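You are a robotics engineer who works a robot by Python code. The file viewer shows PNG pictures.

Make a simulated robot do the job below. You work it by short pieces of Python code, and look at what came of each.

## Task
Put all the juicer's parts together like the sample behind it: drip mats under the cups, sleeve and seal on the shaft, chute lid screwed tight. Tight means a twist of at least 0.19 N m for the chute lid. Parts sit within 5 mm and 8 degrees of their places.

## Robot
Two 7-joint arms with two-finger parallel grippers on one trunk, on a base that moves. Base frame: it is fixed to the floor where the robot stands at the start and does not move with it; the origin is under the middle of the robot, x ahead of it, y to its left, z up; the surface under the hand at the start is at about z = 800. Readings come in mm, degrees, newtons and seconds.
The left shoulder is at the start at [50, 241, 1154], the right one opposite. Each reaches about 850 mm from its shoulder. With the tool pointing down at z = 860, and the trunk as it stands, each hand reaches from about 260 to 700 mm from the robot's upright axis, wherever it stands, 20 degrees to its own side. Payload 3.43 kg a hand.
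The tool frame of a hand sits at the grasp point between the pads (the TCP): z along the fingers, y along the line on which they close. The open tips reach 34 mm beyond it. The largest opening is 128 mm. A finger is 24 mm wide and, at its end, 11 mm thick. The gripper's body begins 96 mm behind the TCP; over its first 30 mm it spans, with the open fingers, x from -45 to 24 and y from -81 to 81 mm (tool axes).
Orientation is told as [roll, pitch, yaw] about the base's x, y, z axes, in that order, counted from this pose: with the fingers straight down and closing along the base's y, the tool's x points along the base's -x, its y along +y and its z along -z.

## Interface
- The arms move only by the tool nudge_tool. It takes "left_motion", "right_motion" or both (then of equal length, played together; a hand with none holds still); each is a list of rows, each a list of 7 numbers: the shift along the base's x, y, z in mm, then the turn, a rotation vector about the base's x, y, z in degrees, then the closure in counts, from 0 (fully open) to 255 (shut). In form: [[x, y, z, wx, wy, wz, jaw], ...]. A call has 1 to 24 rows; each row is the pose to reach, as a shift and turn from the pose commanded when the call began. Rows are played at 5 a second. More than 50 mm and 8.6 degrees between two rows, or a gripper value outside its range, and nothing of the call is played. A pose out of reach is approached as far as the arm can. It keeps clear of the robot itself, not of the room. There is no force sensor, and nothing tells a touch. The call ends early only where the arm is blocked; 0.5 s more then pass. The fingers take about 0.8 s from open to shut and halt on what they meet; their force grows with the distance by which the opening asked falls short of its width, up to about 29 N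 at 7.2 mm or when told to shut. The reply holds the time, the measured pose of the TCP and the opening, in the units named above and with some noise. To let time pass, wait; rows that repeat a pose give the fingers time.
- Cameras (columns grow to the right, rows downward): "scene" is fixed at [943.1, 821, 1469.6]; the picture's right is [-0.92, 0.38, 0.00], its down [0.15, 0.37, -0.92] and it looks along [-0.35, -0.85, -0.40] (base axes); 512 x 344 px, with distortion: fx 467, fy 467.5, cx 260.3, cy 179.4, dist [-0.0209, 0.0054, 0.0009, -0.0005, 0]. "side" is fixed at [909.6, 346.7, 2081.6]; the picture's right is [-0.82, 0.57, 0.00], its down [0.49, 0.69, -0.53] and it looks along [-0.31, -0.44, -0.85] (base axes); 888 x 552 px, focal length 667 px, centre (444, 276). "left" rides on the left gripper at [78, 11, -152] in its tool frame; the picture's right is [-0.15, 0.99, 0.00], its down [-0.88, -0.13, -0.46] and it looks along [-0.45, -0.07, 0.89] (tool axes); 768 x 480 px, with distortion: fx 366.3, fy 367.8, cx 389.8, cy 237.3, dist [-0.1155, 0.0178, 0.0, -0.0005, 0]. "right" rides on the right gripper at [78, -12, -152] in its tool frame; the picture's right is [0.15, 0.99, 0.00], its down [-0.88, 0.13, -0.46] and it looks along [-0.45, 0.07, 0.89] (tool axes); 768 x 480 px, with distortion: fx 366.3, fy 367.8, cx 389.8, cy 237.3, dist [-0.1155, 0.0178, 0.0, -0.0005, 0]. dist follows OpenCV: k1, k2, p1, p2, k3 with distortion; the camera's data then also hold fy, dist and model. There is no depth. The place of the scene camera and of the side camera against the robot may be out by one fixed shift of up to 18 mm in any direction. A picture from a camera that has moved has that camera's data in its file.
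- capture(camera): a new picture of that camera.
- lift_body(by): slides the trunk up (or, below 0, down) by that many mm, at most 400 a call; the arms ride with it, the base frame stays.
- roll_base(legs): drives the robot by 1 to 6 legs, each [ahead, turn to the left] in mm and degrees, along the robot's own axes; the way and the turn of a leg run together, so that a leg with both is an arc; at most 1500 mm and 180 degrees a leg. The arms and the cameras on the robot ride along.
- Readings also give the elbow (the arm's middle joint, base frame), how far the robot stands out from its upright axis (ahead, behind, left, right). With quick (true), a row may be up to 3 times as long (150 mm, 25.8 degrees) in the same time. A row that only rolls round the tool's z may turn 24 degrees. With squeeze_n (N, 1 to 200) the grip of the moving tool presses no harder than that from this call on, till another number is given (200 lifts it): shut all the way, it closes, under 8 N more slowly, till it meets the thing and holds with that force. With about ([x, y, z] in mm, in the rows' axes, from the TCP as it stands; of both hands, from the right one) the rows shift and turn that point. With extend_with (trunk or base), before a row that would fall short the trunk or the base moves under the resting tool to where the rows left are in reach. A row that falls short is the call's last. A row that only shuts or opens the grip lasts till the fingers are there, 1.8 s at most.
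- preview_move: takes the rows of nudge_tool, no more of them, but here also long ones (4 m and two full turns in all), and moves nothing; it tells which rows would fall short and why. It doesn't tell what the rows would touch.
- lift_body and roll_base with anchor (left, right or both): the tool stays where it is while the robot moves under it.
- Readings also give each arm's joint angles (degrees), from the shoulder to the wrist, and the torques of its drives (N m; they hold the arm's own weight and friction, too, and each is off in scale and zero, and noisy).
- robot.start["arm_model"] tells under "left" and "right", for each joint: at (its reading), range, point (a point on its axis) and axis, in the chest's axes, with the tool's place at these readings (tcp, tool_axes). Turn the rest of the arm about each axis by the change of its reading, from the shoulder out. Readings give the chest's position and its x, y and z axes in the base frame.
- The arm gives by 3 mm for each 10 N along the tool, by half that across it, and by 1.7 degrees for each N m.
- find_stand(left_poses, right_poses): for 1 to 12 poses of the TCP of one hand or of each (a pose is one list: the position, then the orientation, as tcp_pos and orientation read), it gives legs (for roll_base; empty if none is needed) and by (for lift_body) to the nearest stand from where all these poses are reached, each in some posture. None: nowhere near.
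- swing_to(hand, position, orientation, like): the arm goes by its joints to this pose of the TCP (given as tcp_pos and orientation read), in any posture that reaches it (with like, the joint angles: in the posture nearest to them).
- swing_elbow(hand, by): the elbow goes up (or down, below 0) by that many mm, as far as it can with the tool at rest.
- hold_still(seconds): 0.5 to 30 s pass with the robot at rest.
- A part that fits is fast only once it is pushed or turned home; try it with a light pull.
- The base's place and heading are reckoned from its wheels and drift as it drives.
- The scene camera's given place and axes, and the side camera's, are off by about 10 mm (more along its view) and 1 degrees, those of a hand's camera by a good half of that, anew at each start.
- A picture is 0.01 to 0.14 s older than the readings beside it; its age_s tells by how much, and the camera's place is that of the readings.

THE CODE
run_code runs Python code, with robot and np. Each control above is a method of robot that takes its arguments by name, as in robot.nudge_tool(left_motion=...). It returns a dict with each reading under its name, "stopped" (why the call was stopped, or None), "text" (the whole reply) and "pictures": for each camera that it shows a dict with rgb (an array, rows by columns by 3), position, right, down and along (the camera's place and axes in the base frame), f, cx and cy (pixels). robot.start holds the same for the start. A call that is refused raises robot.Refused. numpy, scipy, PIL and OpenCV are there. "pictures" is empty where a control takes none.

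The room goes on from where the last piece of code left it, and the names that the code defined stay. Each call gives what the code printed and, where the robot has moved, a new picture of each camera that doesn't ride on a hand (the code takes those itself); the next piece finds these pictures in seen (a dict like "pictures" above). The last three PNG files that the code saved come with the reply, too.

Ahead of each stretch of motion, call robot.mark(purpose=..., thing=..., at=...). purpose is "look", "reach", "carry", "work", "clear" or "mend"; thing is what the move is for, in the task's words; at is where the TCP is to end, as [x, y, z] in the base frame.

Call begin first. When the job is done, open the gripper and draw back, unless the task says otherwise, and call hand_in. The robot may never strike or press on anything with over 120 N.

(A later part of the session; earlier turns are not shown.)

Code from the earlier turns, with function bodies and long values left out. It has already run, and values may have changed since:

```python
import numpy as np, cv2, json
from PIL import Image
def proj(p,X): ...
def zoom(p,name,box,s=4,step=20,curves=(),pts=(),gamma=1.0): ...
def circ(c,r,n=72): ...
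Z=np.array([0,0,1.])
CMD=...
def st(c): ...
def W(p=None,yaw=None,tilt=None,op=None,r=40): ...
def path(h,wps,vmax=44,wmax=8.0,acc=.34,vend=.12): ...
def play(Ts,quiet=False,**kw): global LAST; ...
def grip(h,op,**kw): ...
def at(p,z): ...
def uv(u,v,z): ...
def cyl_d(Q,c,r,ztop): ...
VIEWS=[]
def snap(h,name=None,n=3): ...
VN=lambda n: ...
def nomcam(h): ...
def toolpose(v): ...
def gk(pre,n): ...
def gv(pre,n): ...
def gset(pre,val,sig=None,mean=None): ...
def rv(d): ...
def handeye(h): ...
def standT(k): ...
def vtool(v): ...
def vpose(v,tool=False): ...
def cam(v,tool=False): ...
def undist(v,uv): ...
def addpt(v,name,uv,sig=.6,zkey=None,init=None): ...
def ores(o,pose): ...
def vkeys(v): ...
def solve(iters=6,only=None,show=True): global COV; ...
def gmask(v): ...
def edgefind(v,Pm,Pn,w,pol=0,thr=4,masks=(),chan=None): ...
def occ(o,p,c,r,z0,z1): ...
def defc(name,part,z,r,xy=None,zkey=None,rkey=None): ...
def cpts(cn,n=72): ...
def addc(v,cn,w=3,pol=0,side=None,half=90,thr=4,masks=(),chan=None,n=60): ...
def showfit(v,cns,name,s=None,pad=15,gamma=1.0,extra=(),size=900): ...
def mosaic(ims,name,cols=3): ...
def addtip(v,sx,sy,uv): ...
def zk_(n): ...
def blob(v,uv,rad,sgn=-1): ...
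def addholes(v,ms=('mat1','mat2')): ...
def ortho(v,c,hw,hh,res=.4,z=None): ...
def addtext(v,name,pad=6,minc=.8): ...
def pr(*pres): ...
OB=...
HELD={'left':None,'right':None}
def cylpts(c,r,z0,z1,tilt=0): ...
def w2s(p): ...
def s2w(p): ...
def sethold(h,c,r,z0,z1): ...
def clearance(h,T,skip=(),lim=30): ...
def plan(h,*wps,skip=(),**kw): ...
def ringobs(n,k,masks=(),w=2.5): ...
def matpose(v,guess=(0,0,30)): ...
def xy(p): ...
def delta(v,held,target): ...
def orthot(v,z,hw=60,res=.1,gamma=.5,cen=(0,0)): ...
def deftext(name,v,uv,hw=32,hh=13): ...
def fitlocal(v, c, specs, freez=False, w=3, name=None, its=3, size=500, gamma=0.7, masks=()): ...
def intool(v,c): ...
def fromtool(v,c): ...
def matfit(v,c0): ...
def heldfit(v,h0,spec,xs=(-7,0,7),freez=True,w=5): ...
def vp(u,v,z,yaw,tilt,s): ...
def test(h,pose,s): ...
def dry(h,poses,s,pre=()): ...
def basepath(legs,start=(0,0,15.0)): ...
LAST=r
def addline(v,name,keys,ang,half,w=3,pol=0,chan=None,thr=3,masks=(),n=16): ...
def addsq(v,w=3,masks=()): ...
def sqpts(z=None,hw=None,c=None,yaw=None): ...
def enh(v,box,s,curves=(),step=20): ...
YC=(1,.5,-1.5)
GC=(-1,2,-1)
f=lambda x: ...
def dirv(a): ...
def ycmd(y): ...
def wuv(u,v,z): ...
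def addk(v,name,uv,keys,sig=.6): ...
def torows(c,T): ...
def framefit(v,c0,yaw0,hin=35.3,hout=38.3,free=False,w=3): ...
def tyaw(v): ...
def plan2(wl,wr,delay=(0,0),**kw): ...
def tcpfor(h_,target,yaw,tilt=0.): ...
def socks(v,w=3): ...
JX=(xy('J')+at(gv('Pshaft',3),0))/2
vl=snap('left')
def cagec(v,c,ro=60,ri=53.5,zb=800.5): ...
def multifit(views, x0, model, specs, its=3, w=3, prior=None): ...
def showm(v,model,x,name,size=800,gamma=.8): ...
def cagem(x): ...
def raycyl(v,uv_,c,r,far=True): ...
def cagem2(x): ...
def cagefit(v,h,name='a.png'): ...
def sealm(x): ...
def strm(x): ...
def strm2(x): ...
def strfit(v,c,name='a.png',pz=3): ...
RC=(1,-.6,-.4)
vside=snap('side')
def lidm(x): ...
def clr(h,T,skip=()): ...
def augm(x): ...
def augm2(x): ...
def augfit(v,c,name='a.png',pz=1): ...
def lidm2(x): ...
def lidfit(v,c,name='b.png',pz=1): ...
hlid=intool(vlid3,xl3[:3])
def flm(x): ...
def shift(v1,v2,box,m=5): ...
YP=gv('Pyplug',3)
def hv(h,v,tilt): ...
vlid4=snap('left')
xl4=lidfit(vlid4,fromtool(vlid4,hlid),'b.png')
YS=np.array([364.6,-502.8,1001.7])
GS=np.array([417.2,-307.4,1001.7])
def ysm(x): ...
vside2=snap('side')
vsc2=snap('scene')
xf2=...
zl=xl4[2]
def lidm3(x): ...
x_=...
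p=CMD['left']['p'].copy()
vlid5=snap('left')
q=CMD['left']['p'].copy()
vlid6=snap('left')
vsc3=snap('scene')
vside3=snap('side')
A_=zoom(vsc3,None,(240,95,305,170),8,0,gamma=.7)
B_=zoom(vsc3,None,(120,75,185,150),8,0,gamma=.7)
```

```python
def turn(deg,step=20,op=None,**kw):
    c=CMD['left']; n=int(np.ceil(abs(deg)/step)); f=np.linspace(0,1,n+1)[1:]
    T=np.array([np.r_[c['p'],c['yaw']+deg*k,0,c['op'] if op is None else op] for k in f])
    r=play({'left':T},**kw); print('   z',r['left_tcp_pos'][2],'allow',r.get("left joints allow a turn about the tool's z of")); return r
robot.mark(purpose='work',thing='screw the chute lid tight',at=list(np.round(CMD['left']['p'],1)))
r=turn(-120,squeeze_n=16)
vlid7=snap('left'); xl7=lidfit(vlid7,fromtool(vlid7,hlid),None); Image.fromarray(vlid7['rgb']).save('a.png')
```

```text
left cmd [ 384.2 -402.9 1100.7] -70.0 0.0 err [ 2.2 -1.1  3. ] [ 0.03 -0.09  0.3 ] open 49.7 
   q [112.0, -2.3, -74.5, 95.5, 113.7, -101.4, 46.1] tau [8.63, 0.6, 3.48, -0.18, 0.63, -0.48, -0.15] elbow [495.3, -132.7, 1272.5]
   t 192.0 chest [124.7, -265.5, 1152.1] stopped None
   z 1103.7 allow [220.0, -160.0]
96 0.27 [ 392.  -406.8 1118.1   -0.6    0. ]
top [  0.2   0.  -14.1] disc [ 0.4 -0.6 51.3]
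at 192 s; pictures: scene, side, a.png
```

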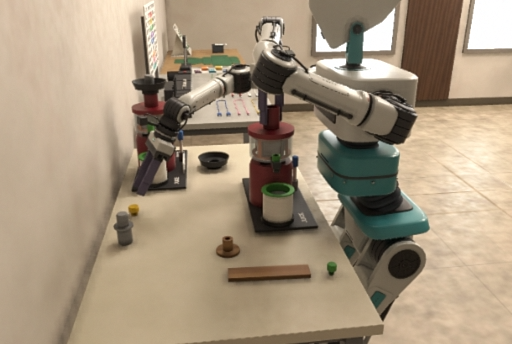

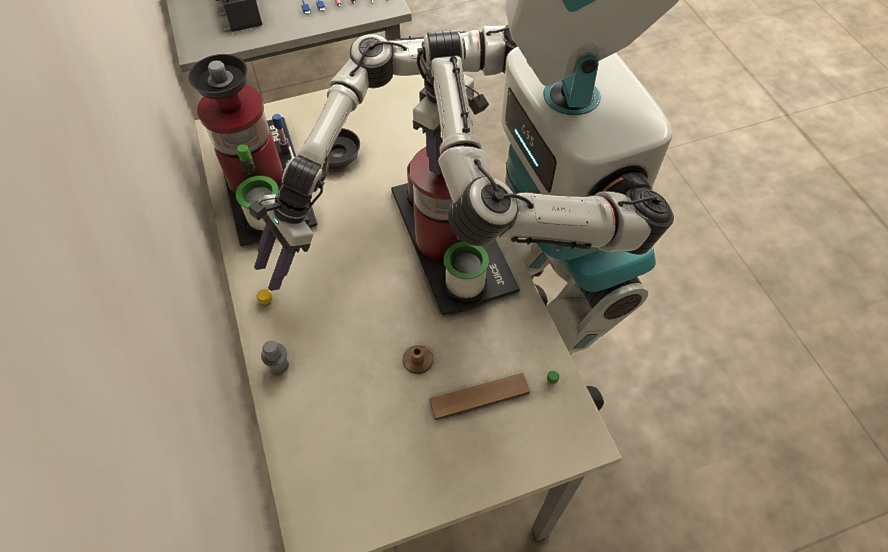

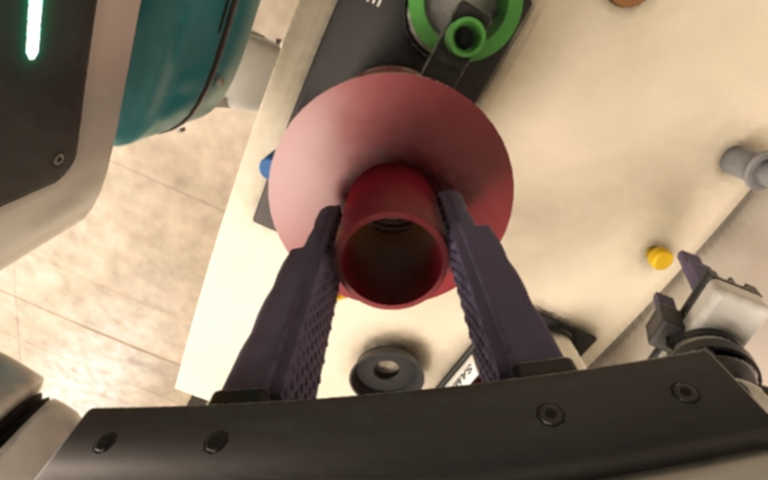

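```python
r=turn(-120)
vlid8=snap('left'); xl8=lidfit(vlid8,fromtool(vlid8,hlid),None); Image.fromarray(vlid8['rgb']).save('a.png')
```

```text
left cmd [ 384.2 -402.9 1100.7] -190.0 0.0 err [-0.9 -0.4  0.9] [-0.1   0.02 -0.1 ] open 49.7 
   q [112.2, -1.9, -74.9, 96.2, 114.0, -100.7, -74.2] tau [9.41, 2.03, 3.89, -1.17, -0.31, -0.48, -0.14] elbow [495.7, -131.3, 1272.0]
   t 193.7 chest [124.4, -265.4, 1152.3] stopped None
   z 1101.6 allow [100.0, -280.0]
81 0.22 [ 390.3 -405.8 1115.3   -0.1    0.2]
top [  0.1   0.  -14. ] disc [-0.1 -0.2 51.4]
at 194 s; pictures: scene, side, a.png
```

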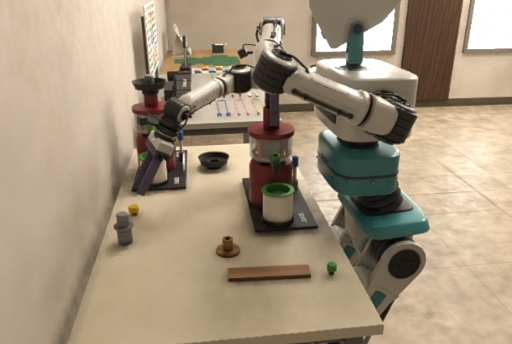

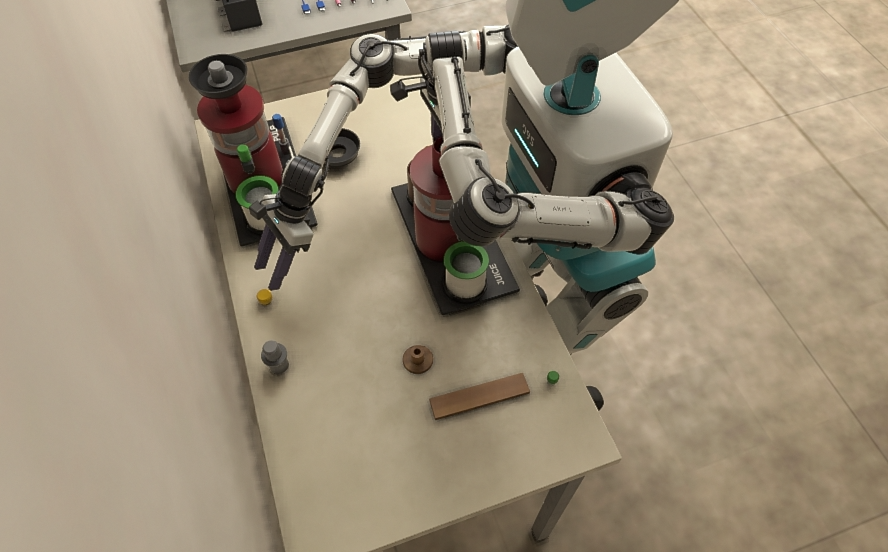

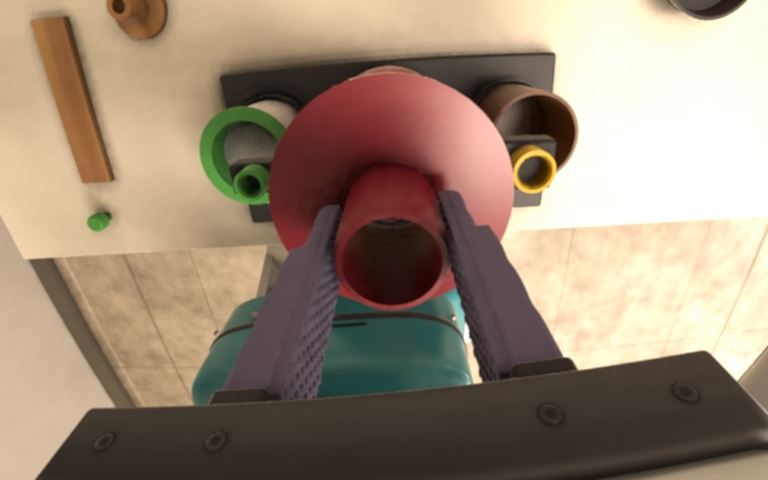

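```python
c=CMD['left']; p=c['p']+[0,0,-1.6]
T=np.array([np.r_[p,c['yaw']-k,0,39] for k in (8,24,40)])
r=play({'left':T}); print(r['left_tcp_pos'][2])
while CMD['left']['yaw']>-275 and abs(LAST['left_joint torques'][6])<0.3:
    r=turn(-25,step=12.5)
```

```text
left cmd [ 384.2 -402.9 1099.1] -230.0 0.0 err [-0.6  0.1  2. ] [-0.06  0.08  0.1 ] open 49.7 
   q [111.8, -2.0, -74.5, 96.1, 113.7, -101.2, -113.9] tau [8.89, 1.47, 3.82, -1.02, -0.3, 0.27, -0.12] elbow [496.7, -132.2, 1270.9]
   t 194.6 chest [123.0, -263.9, 1151.9] stopped None
1101.1
left cmd [ 384.2 -402.9 1099.1] -255.0 0.0 err [0.9 0.1 3.1] [0.07 0.12 0.  ] open 49.7 
   q [111.8, -1.9, -74.5, 96.2, 113.7, -101.1, -139.0] tau [9.51, 1.45, 4.21, -1.57, -0.32, 0.05, -0.12] elbow [496.6, -130.9, 1271.7]
   t 195.3 chest [123.2, -264.0, 1152.0] stopped None
   z 1102.2 allow [30.0, -340.0]
left cmd [ 384.2 -402.9 1099.1] -280.0 0.0 err [1.3 0.1 2.8] [-0.   0.   0.2] open 49.7 
   q [109.1, -2.8, -71.9, 96.1, 111.4, -104.0, -162.8] tau [9.45, 0.85, 4.43, -0.65, 0.23, 0.18, -0.12] elbow [499.6, -133.2, 1259.1]
   t 196.0 chest [123.7, -264.6, 1151.8] stopped None
   z 1101.9 allow [10.0, -360.0]
at 196 s; pictures: scene, side
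```

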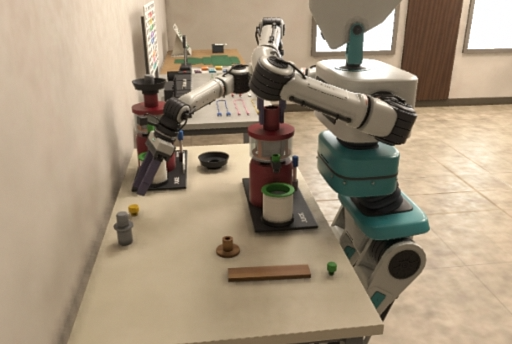

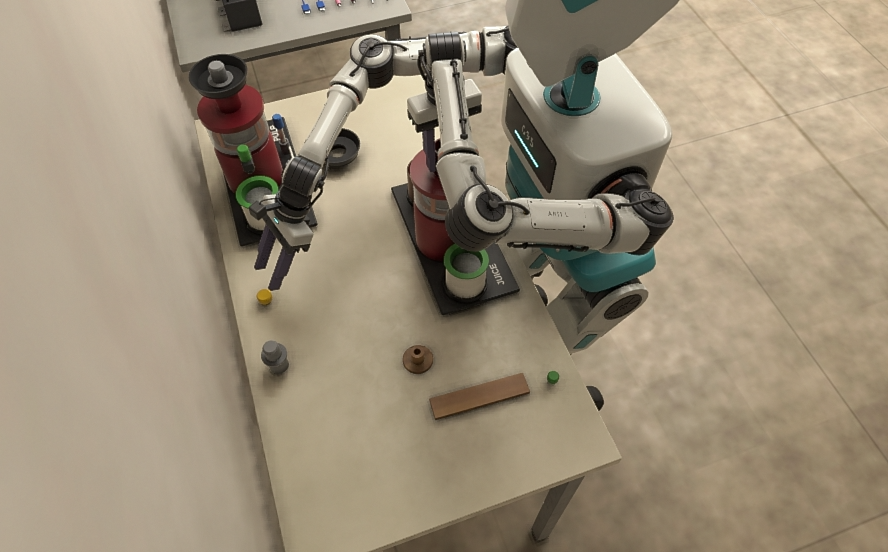

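```python
robot.mark(purpose='work',thing='wind back and regrip the chute lid to screw it on',at=list(np.round(CMD['left']['p'],1)))
grip('left',66)
vlid9=snap('left'); xl9=lidfit(vlid9,fromtool(vlid9,hlid+[0,0,-3]),None,pz=5)
r=turn(312,step=24)
vlid10=snap('left'); xl10=lidfit(vlid10,xl9[:3],'a.png',pz=5)
```

```text
left cmd [ 384.2 -402.9 1099.1] -280.0 0.0 err [ 1.1  0.8 -0.7] [0.02 0.1  0.2 ] open 65.7 
   q [108.9, -2.8, -72.0, 96.3, 111.3, -103.8, -162.7] tau [10.64, 2.17, 5.35, -0.99, 0.08, 0.08, -0.04] elbow [501.1, -134.3, 1256.5]
   t 196.7 chest [123.7, -264.7, 1151.7] stopped None
99 0.05 [ 391.7 -405.1 1114.5   -0.2   -0.2]
top [ -0.3  -0.3 -15.8] disc [-0.1 -0.2 49.6]
left cmd [ 384.2 -402.9 1099.1] 32.0 0.0 err [ 1.4  0.4 -1.1] [ 0.28 -0.06  0.2 ] open 65.7 
   q [142.2, -1.6, -103.2, 96.2, 142.4, -76.0, 128.8] tau [8.77, 4.76, 3.17, -3.92, 0.21, -0.01, -0.08] elbow [408.1, -110.4, 1390.8]
   t 200.3 chest [123.4, -264.2, 1152.8] stopped None
   z 1098.0 allow [320.0, -60.0]
105 0.16 [ 392.1 -405.7 1115.    -0.5   -0.3]
top [ -0.5  -0.1 -16.5] disc [ 0.2 -0.3 48.9]
at 200 s; pictures: scene, side, a.png
```

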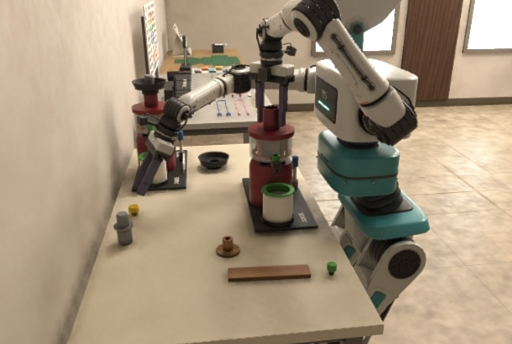

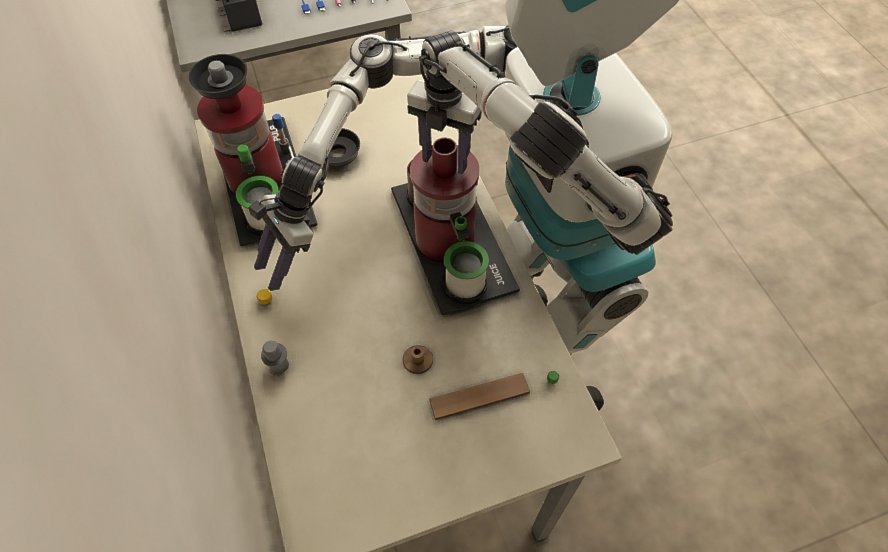

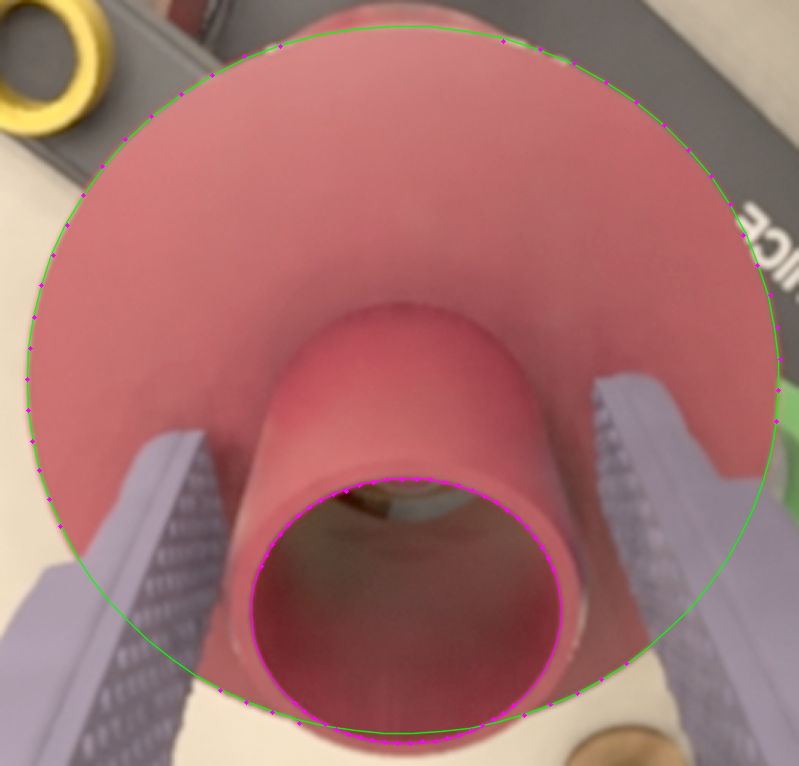

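```python
robot.mark(purpose='work',thing='screw the chute lid tight',at=list(np.round(CMD['left']['p']+[0,0,-1.5],1)))
grip('left',39)
c=CMD['left']; p=c['p']+[0,0,-1.5]
r=play({'left':np.array([np.r_[p,c['yaw']-k,0,39] for k in (8,24,40)])}); print(r['left_tcp_pos'][2])
while CMD['left']['yaw']>-250 and abs(LAST['left_joint torques'][6])<0.3:
    r=turn(-36,step=18)
vlid11=snap('left'); xl11=lidfit(vlid11,xl10[:3],None,pz=5); Image.fromarray(vlid11['rgb']).save('a.png')
```

```text
left cmd [ 384.2 -402.9 1099.1] 32.0 0.0 err [ 1.3 -0.7 -0.1] [0.  0.  0.1] open 49.7 
   q [142.2, -1.4, -103.2, 96.4, 142.3, -75.8, 128.8] tau [8.53, 4.82, 3.4, -3.52, 0.14, -0.01, -0.05] elbow [410.5, -111.3, 1393.8]
   t 201.7 chest [123.5, -264.2, 1152.8] stopped None
left cmd [ 384.2 -402.9 1097.6] -8.0 0.0 err [ 1.2 -0.8  0.9] [-0.11 -0.09  0.9 ] open 49.2 
   q [133.3, -0.1, -95.0, 96.4, 132.9, -81.9, 96.6] tau [8.98, 3.1, 4.08, -2.25, 0.05, 0.05, -0.69] elbow [443.3, -110.0, 1360.2]
   t 203.1 chest [123.4, -264.1, 1152.8] stopped None
1098.5
94 0.15 [ 391.7 -406.2 1115.    -0.9   -0. ]
top [ -0.6   0.1 -16.6] disc [ 0.3 -0.  48.8]
at 203 s; pictures: scene, side, a.png
```

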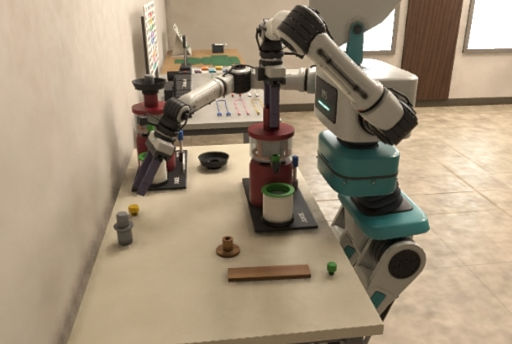

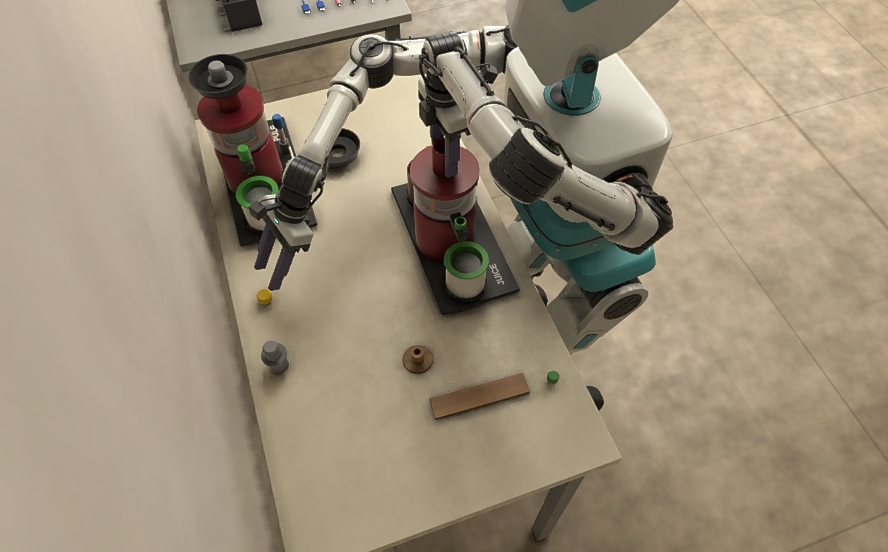

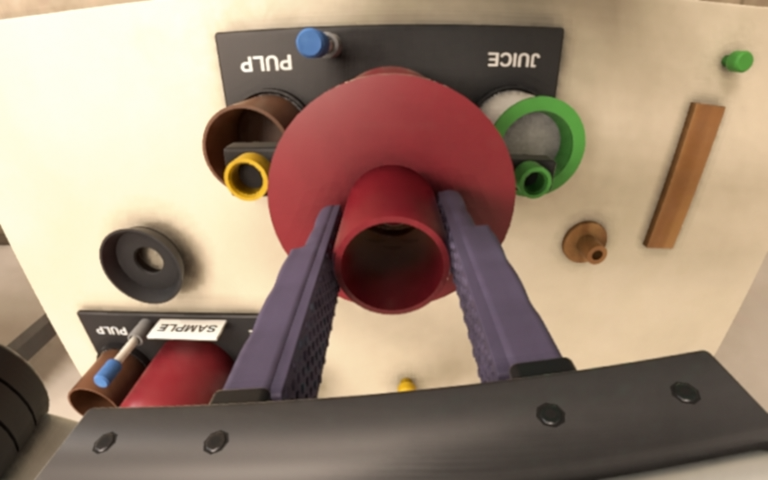

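```python
vside4=snap('side')
for nm,b in (('plate corner front',(432,296,456,318)),('plate corner right',(505,280,525,300)),('JUICE',(490,258,508,288)),('green sock',(450,213,472,240)),('wcup',(445,245,490,300))):
    print(nm,shift(vside3,vside4,b))
def gsm(x):
    c=np.array(x[:3]); return dict(o=(c,11.13),i=(c,8.65))
def ysm2(x):
    c=np.array(x[:3]); return dict(o=(c,15.6),i=(c,12.5))
def sockfit(v,w=3):
    a=multifit(None,[*YS],ysm2,[(v,'o',-1,'far',100,YC),(v,'i',1,'near',80,None)],prior=[10,10,.01],w=w); A_=showm(v,ysm2,a,None,size=400)
    b=multifit(None,[*GS],gsm,[(v,'o',0,'far',100,None),(v,'i',1,'near',80,None)],prior=[10,10,.01],w=w); B_=showm(v,gsm,b,None,size=400)
    print('mid',np.round((a+b)/2,1),'angle',np.degrees(np.arctan2(*(b-a)[1::-1]))-90); return a,b,[A_,B_]
a1,b1,i1=sockfit(vlid8); a2,b2,i2=sockfit(vlid11,4); mosaic(i1+i2,'a.png',2)
```

```text
plate corner front (array([0.125, 0.   ]), 1.0)
plate corner right (array([0., 0.]), 1.0)
JUICE (array([0., 0.]), 1.0)
green sock (array([-0.75 ,  0.375]), 0.91)
wcup (array([0., 0.]), 1.0)
65 0.26 [ 362.8 -502.8 1001.7]
69 0.41 [ 418.  -308.3 1001.7]
mid [ 390.4 -405.6 1001.7] angle -15.834489538734914
74 0.49 [ 361.9 -503.8 1001.7]
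55 0.49 [ 418.3 -308.2 1001.7]
mid [ 390.1 -406.  1001.7] angle -16.087047092508598
at 203 s; pictures: a.png
```

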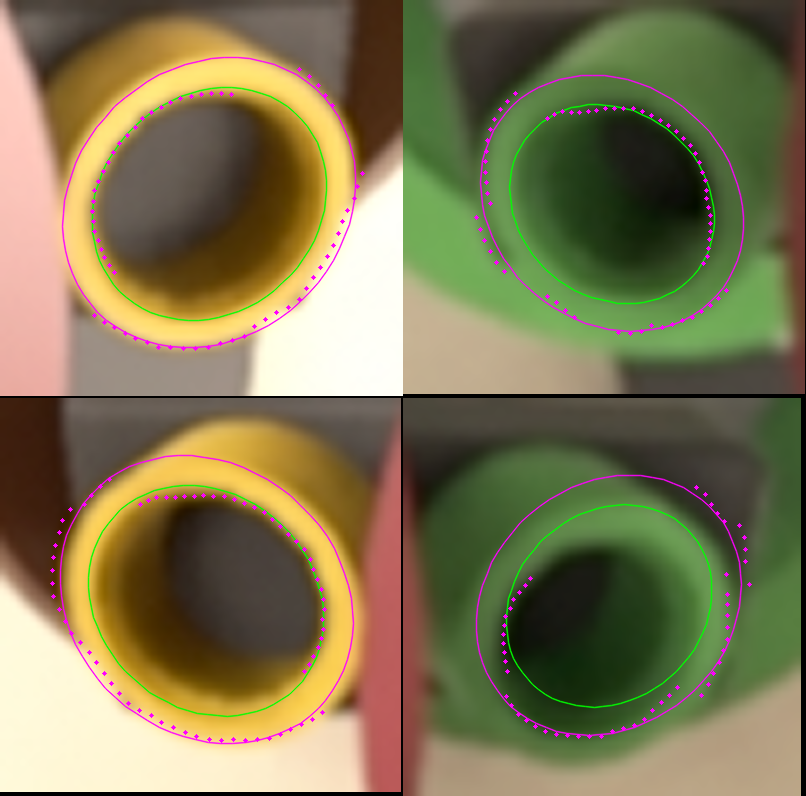

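```python
print(type(VIEWS),len(VIEWS)); 
VL=list(VIEWS.values()) if isinstance(VIEWS,dict) else VIEWS
print([ (v.get('name'),v.get('cam')) for v in VL[:8]], list(VL[0].keys()))
def dm(x):
    c=np.array(x[:3]); return dict(dt=(c,70.2),db=(c-13.8*Z,70.2))
s0=[v for v in VL if v['rgb'].shape[1]==888][0]; c0=[v for v in VL if v['rgb'].shape[1]==512][0]
xS=multifit(None,[672,-819,1048],dm,[(s0,'dt',-1,'far',130,RC),(s0,'db',-1,'near',70,RC),(c0,'dt',-1,'far',110,RC),(c0,'db',-1,'near',80,RC)],w=2)
A_=showm(s0,dm,xS,None,size=450);B_=showm(c0,dm,xS,None,size=450)
vsc4=snap('scene')
xO=multifit(None,[391,-406,1049],dm,[(vside4,'dt',-1,'far',130,RC),(vside4,'db',-1,'near',70,RC),(vsc4,'dt',-1,'far',110,RC),(vsc4,'db',-1,'near',80,RC)],w=2)
mosaic([A_,B_,showm(vside4,dm,xO,None,size=450),showm(vsc4,dm,xO,None,size=450)],'a.png',2)
```

```text
<class 'list'> 101
[('scene0', 'scene'), ('side0', 'side'), ('left0', 'left'), ('right0', 'right'), ('right4', 'right'), ('right5', 'right'), ('right6', 'right'), ('right7', 'right')] ['cam', 'raw', 'rgb', 'stand', 'name', 'R0']
118 0.21 [ 672.  -822.4 1050.6]
124 0.19 [ 391.8 -406.4 1050.4]
at 203 s; pictures: a.png
```

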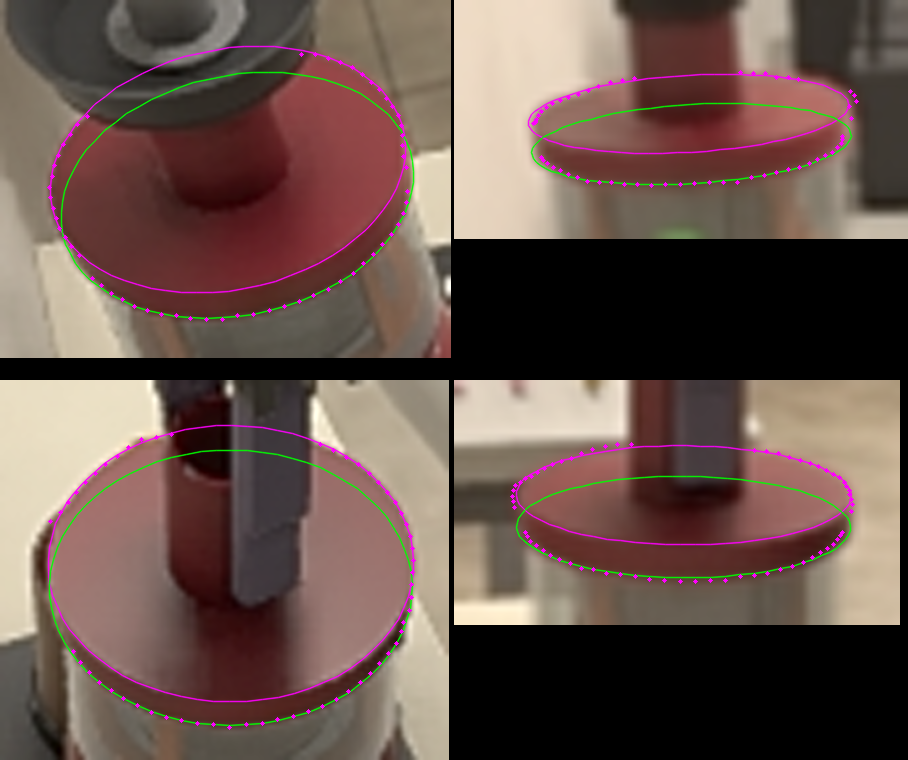

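```python
GPp=gv('Pgplug',3)
def plm(r):
    def m(x):
        c=np.array(x[:3]); return dict(t=(c,x[3]-2),sh=(c-2*Z,x[3]),b=(c-x[4]*Z,x[3]),s=(at(c,800.5),x[5]))
    return m
multifit.E=[]
ims=[]
for v in (vlid4,vlid7,c0,s0): ims.append(showm(v,plm(0),[*YP,16,16,11.5],None,size=330))
for v in (vl,vlid11,c0,s0): ims.append(showm(v,plm(0),[*GPp,12,16,7.5],None,size=330))
mosaic(ims,'a.png',4)
```

```text
at 203 s; pictures: a.png
```

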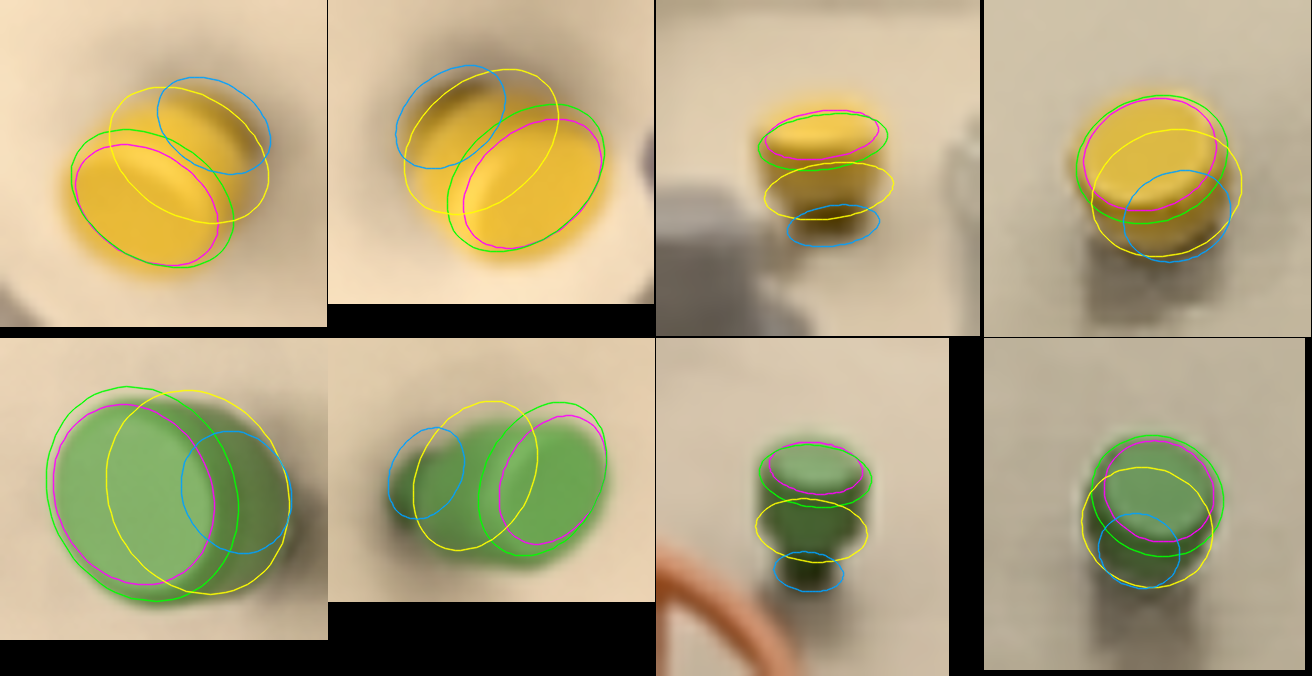

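```python
def ypm(x):
    c=np.array(x[:3]); return dict(sh=(c-2*Z,x[3]),b=(c-15*Z,x[3]))
vy=snap('right')
xy1=multifit(None,[809.4,-495.8,827.5,15.7],ypm,[(vy,'sh',-1,'far',100,YC),(vy,'b',-1,'near',70,YC)],prior=[10,10,.01,1],w=3)
showm(vy,ypm,xy1,'a.png',size=500)
YP=xy1[:3].copy(); hy=hv(11,-20.8,30); d=delta(vy,hy,YP); pr_=CMD['right']['p']+d; print(d,pr_)
GPp=np.array([411.8,10.8,827.7]); hg=hv(7,-21,20); tg=tcpfor(hg,GPp,48,20); print(tg)
OB['bowl']=(at(JX,0),71,1050); OB['shaft']=(at(JX,0),25,1115); HELD['left']=None
p=CMD['left']['p'].copy(); c=CMD['left']; sv=dict(c); c['op']=66.
Ts=plan2([W(p+[0,0,78],r=25),W([440,-230,1170],15,5,50,r=100),W([440,0,1000],42,18,44,r=90),W(tg+[10,12,62],48,20,44)],[W(pr_+[-6,0,22],-178,30,48,r=15),W(pr_,-178,30,46)],delay=(0,10))
CMD['left']=sv
print(np.round(Ts['left']).tolist()); print(clr('left',Ts['left'][2:]))
```

```text
72 0.09 [ 809.  -495.8  827.5   15.5]
[ 25.15679737   0.03238206 -59.67066949] [ 792.69621825 -486.76454696  849.11183179]
[404.12817941  19.37060286 848.7       ]
17 rows: every row is in reach | near: {'left': {'shaft': (6, 2.2), 'bowl': (14, 0.0)}, 'right': {'yplug': (6, 17.0)}}
[[384.0, -403.0, 1112.0, -8.0, 0.0, 66.0], [384.0, -403.0, 1142.0, -8.0, 0.0, 66.0], [390.0, -385.0, 1175.0, -6.0, 1.0, 64.0], [403.0, -344.0, 1174.0, -0.0, 2.0, 61.0], [416.0, -302.0, 1172.0, 5.0, 3.0, 57.0], [427.0, -261.0, 1165.0, 11.0, 4.0, 53.0], [435.0, -221.0, 1152.0, 16.0, 6.0, 51.0], [439.0, -182.0, 1132.0, 21.0, 8.0, 49.0], [440.0, -146.0, 1108.0, 25.0, 10.0, 48.0], [440.0, -112.0, 1083.0, 29.0, 12.0, 47.0], [440.0, -77.0, 1057.0, 33.0, 14.0, 46.0], [439.0, -43.0, 1030.0, 37.0, 16.0, 45.0], [436.0, -12.0, 1000.0, 41.0, 17.0, 44.0], [430.0, 12.0, 965.0, 44.0, 19.0, 44.0], [421.0, 23.0, 934.0, 46.0, 19.0, 44.0], [415.0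, 30.0, 915.0, 48.0, 20.0, 44.0], [414.0, 31.0, 911.0, 48.0, 20.0, 44.0]]
{'shaft': (25, 1.8)}
at 203 s; pictures: scene, side, a.png
```

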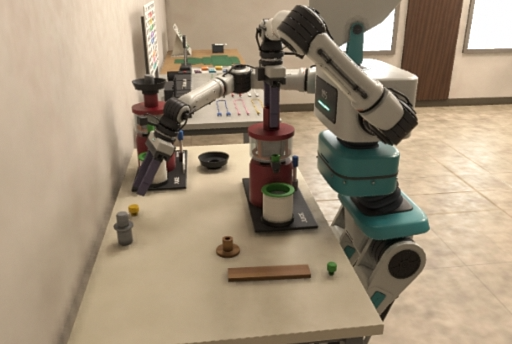

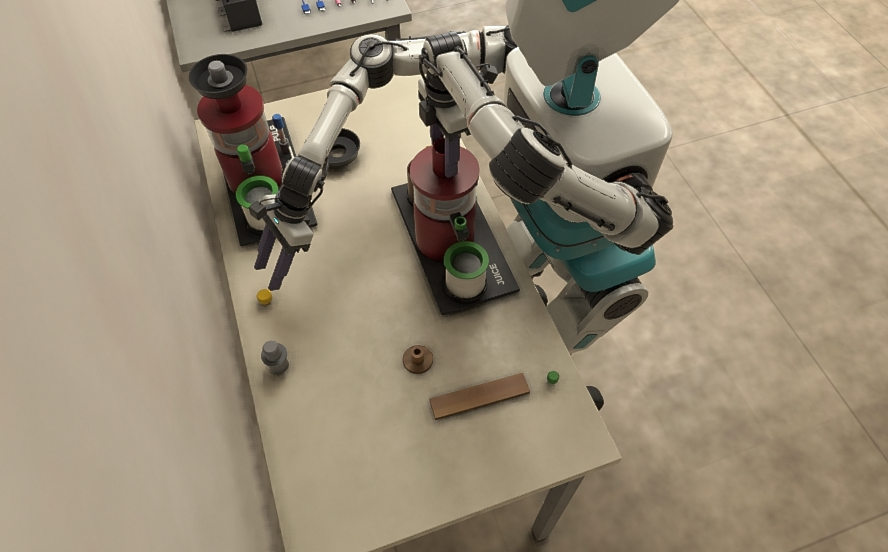

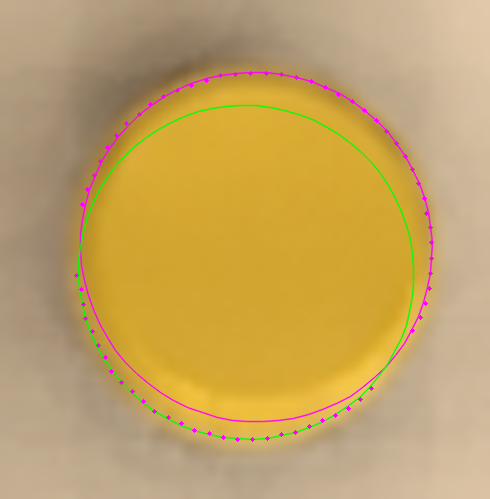

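```python
robot.mark(purpose='clear',thing='chute lid',at=list(np.round(CMD['left']['p'],1)))
grip('left',68,squeeze_n=200)
p=CMD['left']['p'].copy()
Ts=plan2([W(p+[0,0,86],r=16),W([440,-230,1175],15,5,50,r=100),W([440,0,1000],42,18,44,r=90),W(tg+[10,12,62],48,20,44)],[W(pr_+[-6,0,22],-178,30,48,r=15),W(pr_,-178,30,46)],delay=(0,11))
print(np.round(Ts['left'][:5]).tolist())
robot.mark(purpose='reach',thing='yellow plug (right hand) and green plug (left hand)',at=list(np.round(pr_,1)))
play(Ts)
vy2=snap('right'); vg=snap('left')
def plugfit(v,c,r,ch,name,pz=.01,w=3,h1=100,h2=70):
    m=lambda x:dict(sh=(np.array(x[:3])-2*Z,r),b=(np.array(x[:3])-15*Z,r))
    x=multifit(None,c,m,[(v,'sh',-1,'far',h1,ch),(v,'b',-1,'near',h2,ch)],prior=[10,10,pz],w=w,its=4); showm(v,m,x,name,size=500); print('in tool',np.round(intool(v,x),1)); return x
xy2=plugfit(vy2,YP,15.5,YC,'a.png'); print(hy)
xg=plugfit(vg,GPp,11.3,GC,'b.png')
```

```text
left cmd [ 384.2 -402.9 1097.6] -8.0 0.0 err [ 0.8  0.3 -0.6] [ 0.1  -0.01  0.  ] open 68.0 
   q [133.1, -0.1, -95.0, 96.6, 132.7, -81.9, 95.9] tau [9.01, 3.81, 4.01, -3.08, 0.19, 0.06, -0.03] elbow [444.1, -112.0, 1363.5]
   t 203.8 chest [123.5, -264.2, 1152.7] stopped None
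18 rows: every row is in reach | near: {'left': {'shaft': (10, 2.2), 'bowl': (14, 0.0)}, 'right': {'yplug': (6, 18.0)}}
[[384.0, -403.0, 1112.0, -8.0, 0.0, 68.0], [384.0, -403.0, 1140.0, -8.0, 0.0, 68.0], [386.0, -398.0, 1180.0, -7.0, 0.0, 68.0], [398.0, -360.0, 1181.0, -2.0, 1.0, 64.0], [411.0, -320.0, 1180.0, 3.0, 2.0, 59.0]]
left cmd [414.1  31.4 910.7] 48.0 20.0 err [ 0.3  0.1 -1.5] [-0.06 -0.07  0.23] open 45.0 
   q [120.9, 108.4, -119.5, 133.4, 103.5, -96.9, 90.1] tau [1.74, -5.08, 4.29, 1.43, 0.44, 0.04, -0.04] elbow [224.5, 264.7, 1100.7]
right cmd [ 792.7 -486.8  849.1] -178.0 30.0 err [ 0.7  0.8 -0.8] [ 0.1  -0.3  -0.15] open 46.5 
   q [84.5, 11.5, -100.6, 53.4, -104.6, 51.4, 35.3] tau [16.54, -0.5, 5.26, -0.07, -0.24, -0.36, -0.03] elbow [409.8, -618.3, 1117.2]
   t 207.8 chest [123.4, -264.5, 1148.8] stopped None
71 0.05 [ 808.3 -495.9  827.5]
in tool [-1.6  0.5 23.2]
[-0.87372056  0.         23.5133284 ]
71 0.48 [412.9  11.9 827.7]
in tool [-7.9 -0.5 84.3]
at 208 s; pictures: scene, side, a.png, b.png
```

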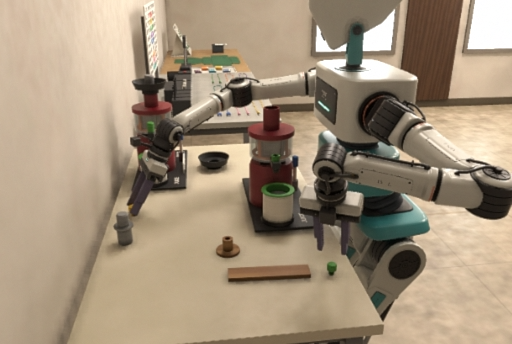

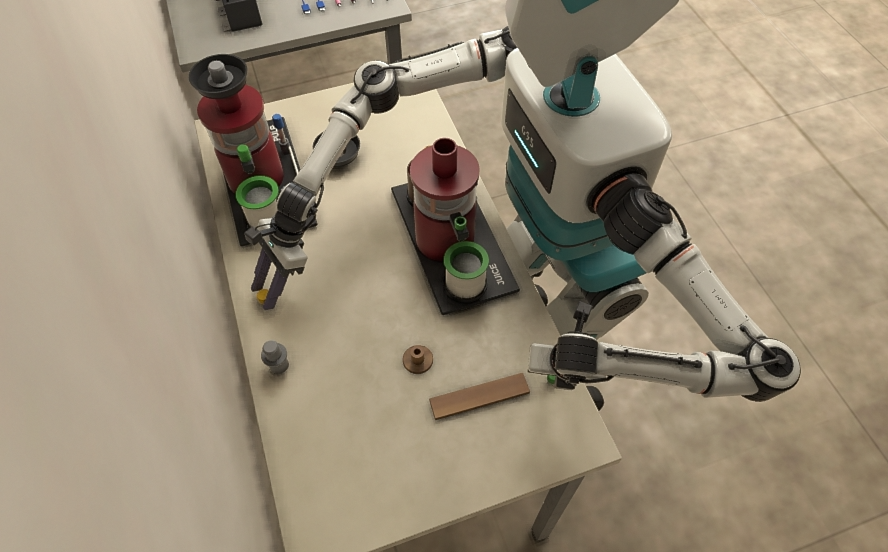

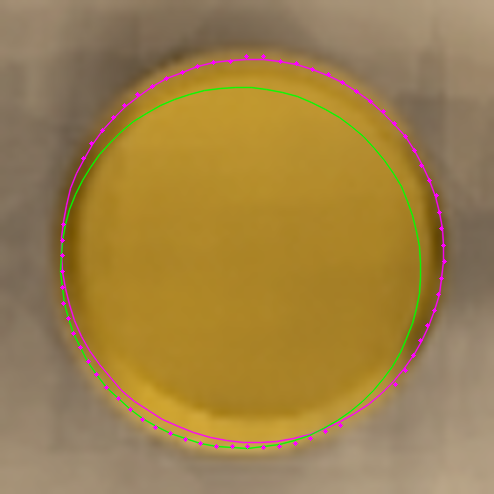

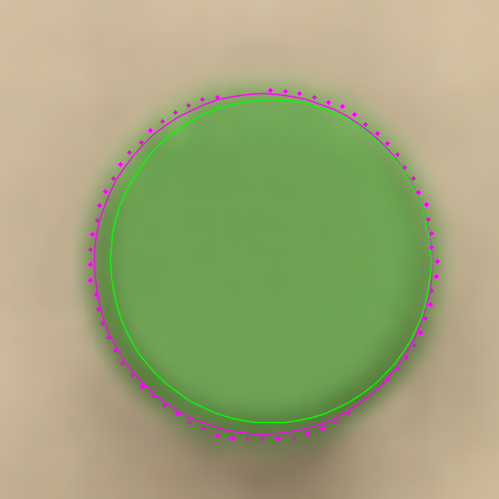

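```python
GPp=xg.copy(); d=delta(vg,hg,GPp); pl=CMD['left']['p']+d+[-0.3,0,0.3]; print(d,pl)
TL=path('left',[W(pl+[2,2,22],48,20,40,r=15),W(pl,48,20,38)]); qa=st(CMD['right']); qa[5]=23
robot.mark(purpose='reach',thing='green plug (left hand); right hand grips the yellow plug',at=list(np.round(pl,1)))
play({'left':TL,'right':np.repeat(qa[None],len(TL),0)})
vy3=snap('right'); vg2=snap('left')
xy3=plugfit(vy3,xy2,15.5,YC,'a.png',h1=65,h2=60); xg2=plugfit(vg2,GPp,11.5,GC,'b.png'); print(hg)
```

```text
[ -9.21466754 -11.11341265 -60.92477168] [404.61351188  20.25719021 850.07522832]
left cmd [404.6  20.3 850.1] 48.0 20.0 err [ 0.9 -0.3  0.1] [-0.15  0.13  0.1 ] open 38.1 
   q [108.7, 105.9, -124.4, 133.9, 95.3, -82.0, 88.3] tau [2.43, -3.01, 4.17, 2.07, 0.5, -0.02, -0.06] elbow [231.9, 270.9, 1119.7]
right cmd [ 792.7 -486.8  849.1] -178.0 30.0 err [ 0.5  0.8 -0.4] [ 0.1  -0.3  -0.15] open 30.5 
   q [84.3, 11.5, -100.6, 53.3, -104.7, 51.2, 35.3] tau [15.61, -0.97, 5.01, -0.22, -0.16, -0.38, -0.15] elbow [409.4, -619.3, 1118.2]
   t 209.3 chest [123.9, -266.1, 1151.0] stopped None
39 0.07 [ 808.2 -495.7  827.5]
in tool [-1.7  0.3 23.5]
71 0.14 [413.4  11.8 827.7]
in tool [-1.3 -0.4 23.3]
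[-0.60457466  0.         22.12768604]
at 209 s; pictures: scene, side, a.png, b.png
```

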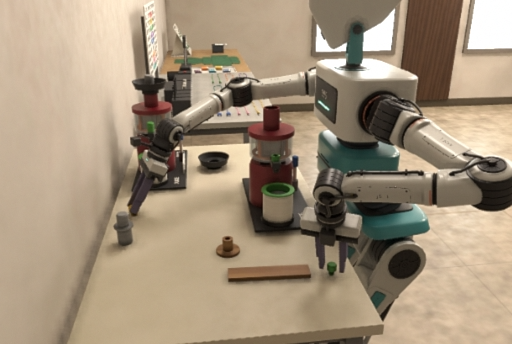

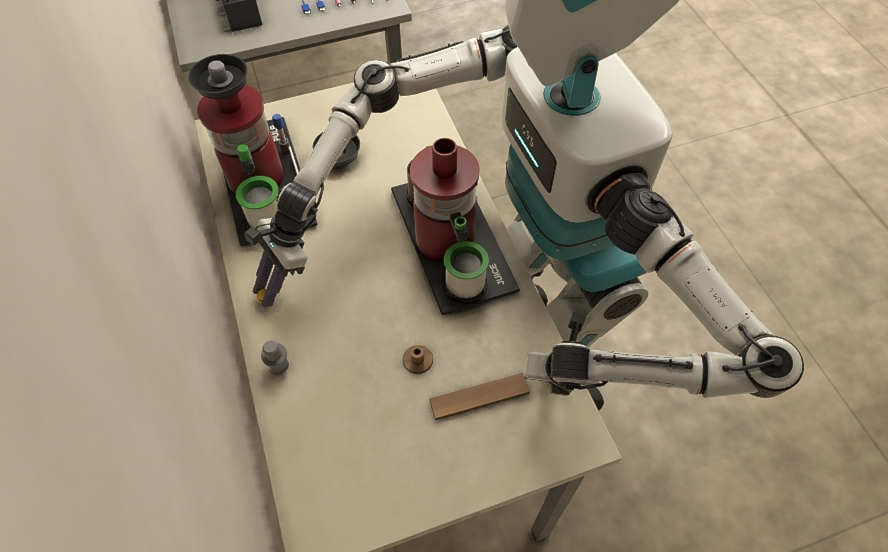

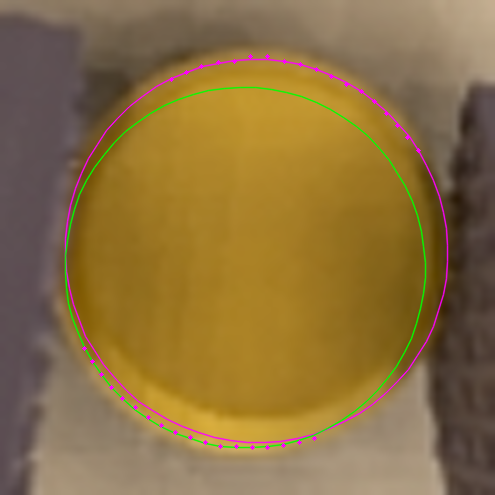

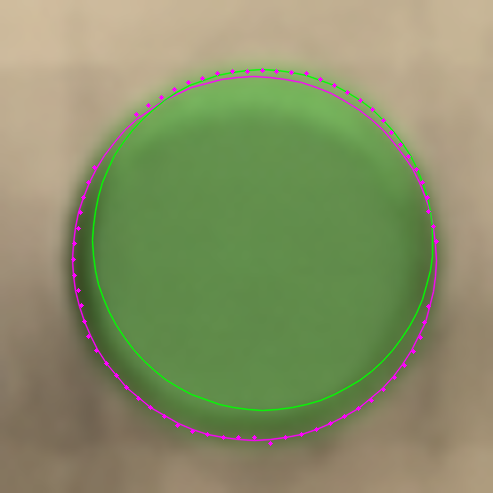

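```python
grip('left',15)
vg3=snap('left'); xg3=plugfit(vg3,xg2,11.5,GC,'a.png',h1=65,h2=60)
hyp=intool(vy3,xy3); hgp=intool(vg3,xg3)
OB.pop('yplug',None); OB.pop('gplug',None); sethold('right',xy3,15.5,800.5,827.5); sethold('left',xg3,11.5,800.5,827.7)
YS=np.array([363.0,-502.8,1001.7]); GS=np.array([418.7,-307.8,1001.7]); OB['ysock']=(at(YS,0),16,1002); OB['gsock']=(at(GS,0),12,1002)
ty=tcpfor(hyp,YS-32*dirv(76)+[0,0,42],-103,30); tg=tcpfor(hgp,GS+26*dirv(76)+[0,0,42],76,20); print(ty,tg)
p=CMD['right']['p'].copy(); pl=CMD['left']['p'].copy()
Ts=plan2([W(pl+[3,0,50],48,20,r=40),W([440,-120,1050],66,20,r=90),W(tg+[8,35,10],76,20,r=25),W(tg,76,20)],
         [W(p+[-8,0,50],-178,30,r=40),W([600,-560,1040],-145,30,r=110),W(ty+[50,-40,15],-108,30,r=40),W(ty,-103,30)],delay=(3,0),vmax=42)
print(np.round(Ts['left'][:,:4]).tolist()); print(np.round(Ts['right'][:,:4]).tolist())
```

```text
left cmd [404.6  20.3 850.1] 48.0 20.0 err [ 0.9 -0.3  0.2] [-0.15  0.13  0.2 ] open 22.7 
   q [108.7, 105.9, -124.4, 133.9, 95.3, -82.0, 88.3] tau [1.94, -3.47, 4.2, 1.89, 0.51, -0.01, -0.06] elbow [231.9, 270.9, 1119.7]
   t 210.6 chest [123.9, -266.1, 1151.0] stopped None
37 0.24 [413.2  12.  827.7]
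in tool [-1.4 -0.1 23.3]
[ 348.29540818 -541.18792301 1064.87904926] [ 418.44011343 -272.46509904 1066.0895645 ]
16 rows: every row is in reach | near: {'left': {'gsock': (15, 16.0)}, 'right': {'ysock': (14, 16.0)}}
[[405.0, 20.0, 850.0, 48.0], [405.0, 20.0, 850.0, 48.0], [405.0, 20.0, 850.0, 48.0], [405.0, 20.0, 863.0, 48.0], [407.0, 18.0, 890.0, 48.0], [413.0, -1.0, 923.0, 51.0], [419.0, -28.0, 951.0, 54.0], [425.0, -54.0, 980.0, 58.0], [430.0, -81.0, 1007.0, 61.0], [434.0, -112.0, 1032.0, 64.0], [435.0, -145.0, 1052.0, 68.0], [433.0, -182.0, 1064.0, 71.0], [428.0, -220.0, 1072.0, 75.0], [423.0, -251.0, 1072.0, 76.0], [419.0, -268.0, 1067.0, 76.0], [418.0, -272.0, 1066.0, 76.0]]
[[790.0, -487.0, 863.0, -178.0], [783.0, -488.0, 890.0, -177.0], [757.0, -498.0, 920.0, -173.0], [726.0, -510.0, 944.0, -167.0], [694.0, -523.0, 968.0, -162.0], [663.0, -535.0, 991.0, -156.0], [629.0, -546.0, 1012.0, -150.0], [593.0, -555.0, 1030.0, -144.0], [555.0, -563.0, 1045.0, -137.0], [515.0, -569.0, 1056.0, -129.0], [475.0, -573.0, 1065.0, -122.0], [435.0, -577.0, 1073.0, -115.0], [394.0, -573.0, 1076.0, -108.0], [367.0, -556.0, 1070.0, -105.0], [352.0, -544.0, 1066.0, -103.0], [348.0, -541.0, 1065.0, -103.0]]
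at 211 s; pictures: scene, side, a.png
```

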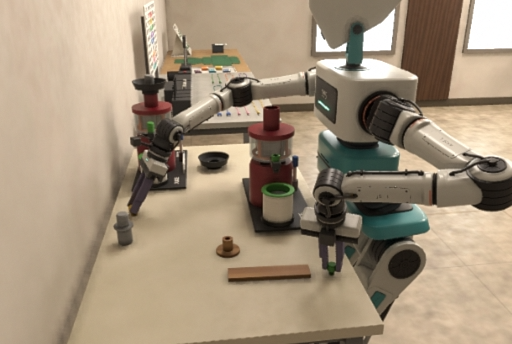

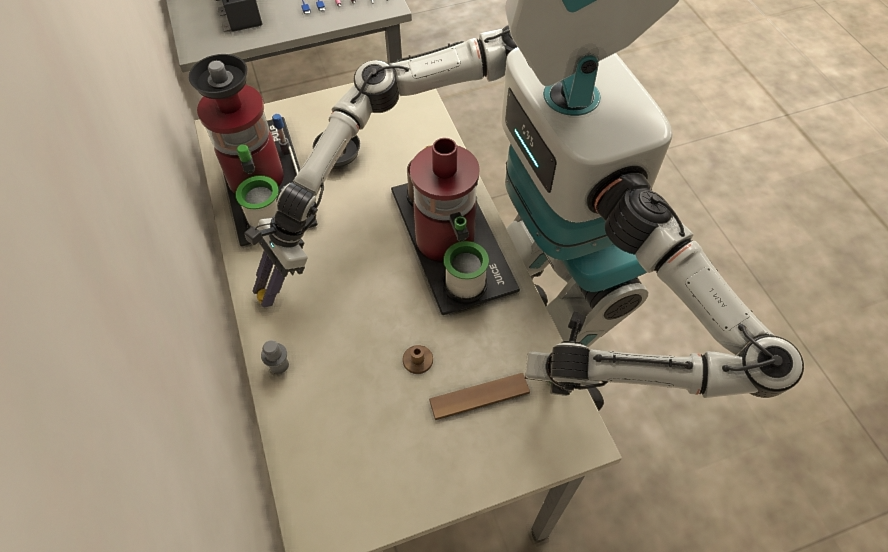

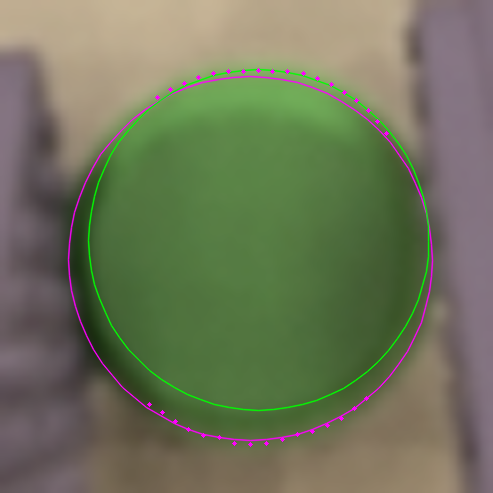

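```python
robot.mark(purpose='carry',thing='yellow plug to the pulp socket (right hand), green plug to the juice socket (left hand)',at=list(np.round(ty,1)))
play(Ts)
vy4=snap('right'); vg4=snap('left')
zoom(vy4,'a.png',(335,110,455,250),6.5,0,curves=[proj(cam(vy4),circ(YS,15.6)),proj(cam(vy4),circ(YS,12.5)),proj(cam(vy4),circ(fromtool(vy4,hyp)-2*Z,15.5))],gamma=.8)
zoom(vg4,'b.png',(345,130,445,245),8,0,curves=[proj(cam(vg4),circ(GS,11.13)),proj(cam(vg4),circ(GS,8.65)),proj(cam(vg4),circ(fromtool(vg4,hgp)-2*Z,11.5))],gamma=.8);
```

```text
left cmd [ 418.4 -272.5 1066.1] 76.0 20.0 err [1.6 1.5 0. ] [ 0.  -0.  -0.1] open 22.7 
   q [127.2, 42.3, -98.3, 129.7, 124.6, -66.3, 172.0] tau [8.59, -1.98, 4.35, -2.37, 0.08, 0.51, -0.05] elbow [456.5, 106.9, 1294.6]
right cmd [ 348.3 -541.2 1064.9] -103.0 30.0 err [ 1.3 -0.3 -2.1] [0.16 0.23 0.05] open 30.5 
   q [104.1, 86.1, -76.9, 134.2, -51.5, 84.2, -35.8] tau [3.28, -2.89, 4.51, -2.47, 0.44, -0.35, -0.16] elbow [92.2, -821.8, 1168.2]
   t 214.3 chest [125.1, -264.6, 1152.3] stopped None
at 214 s; pictures: scene, side, a.png, b.png
```

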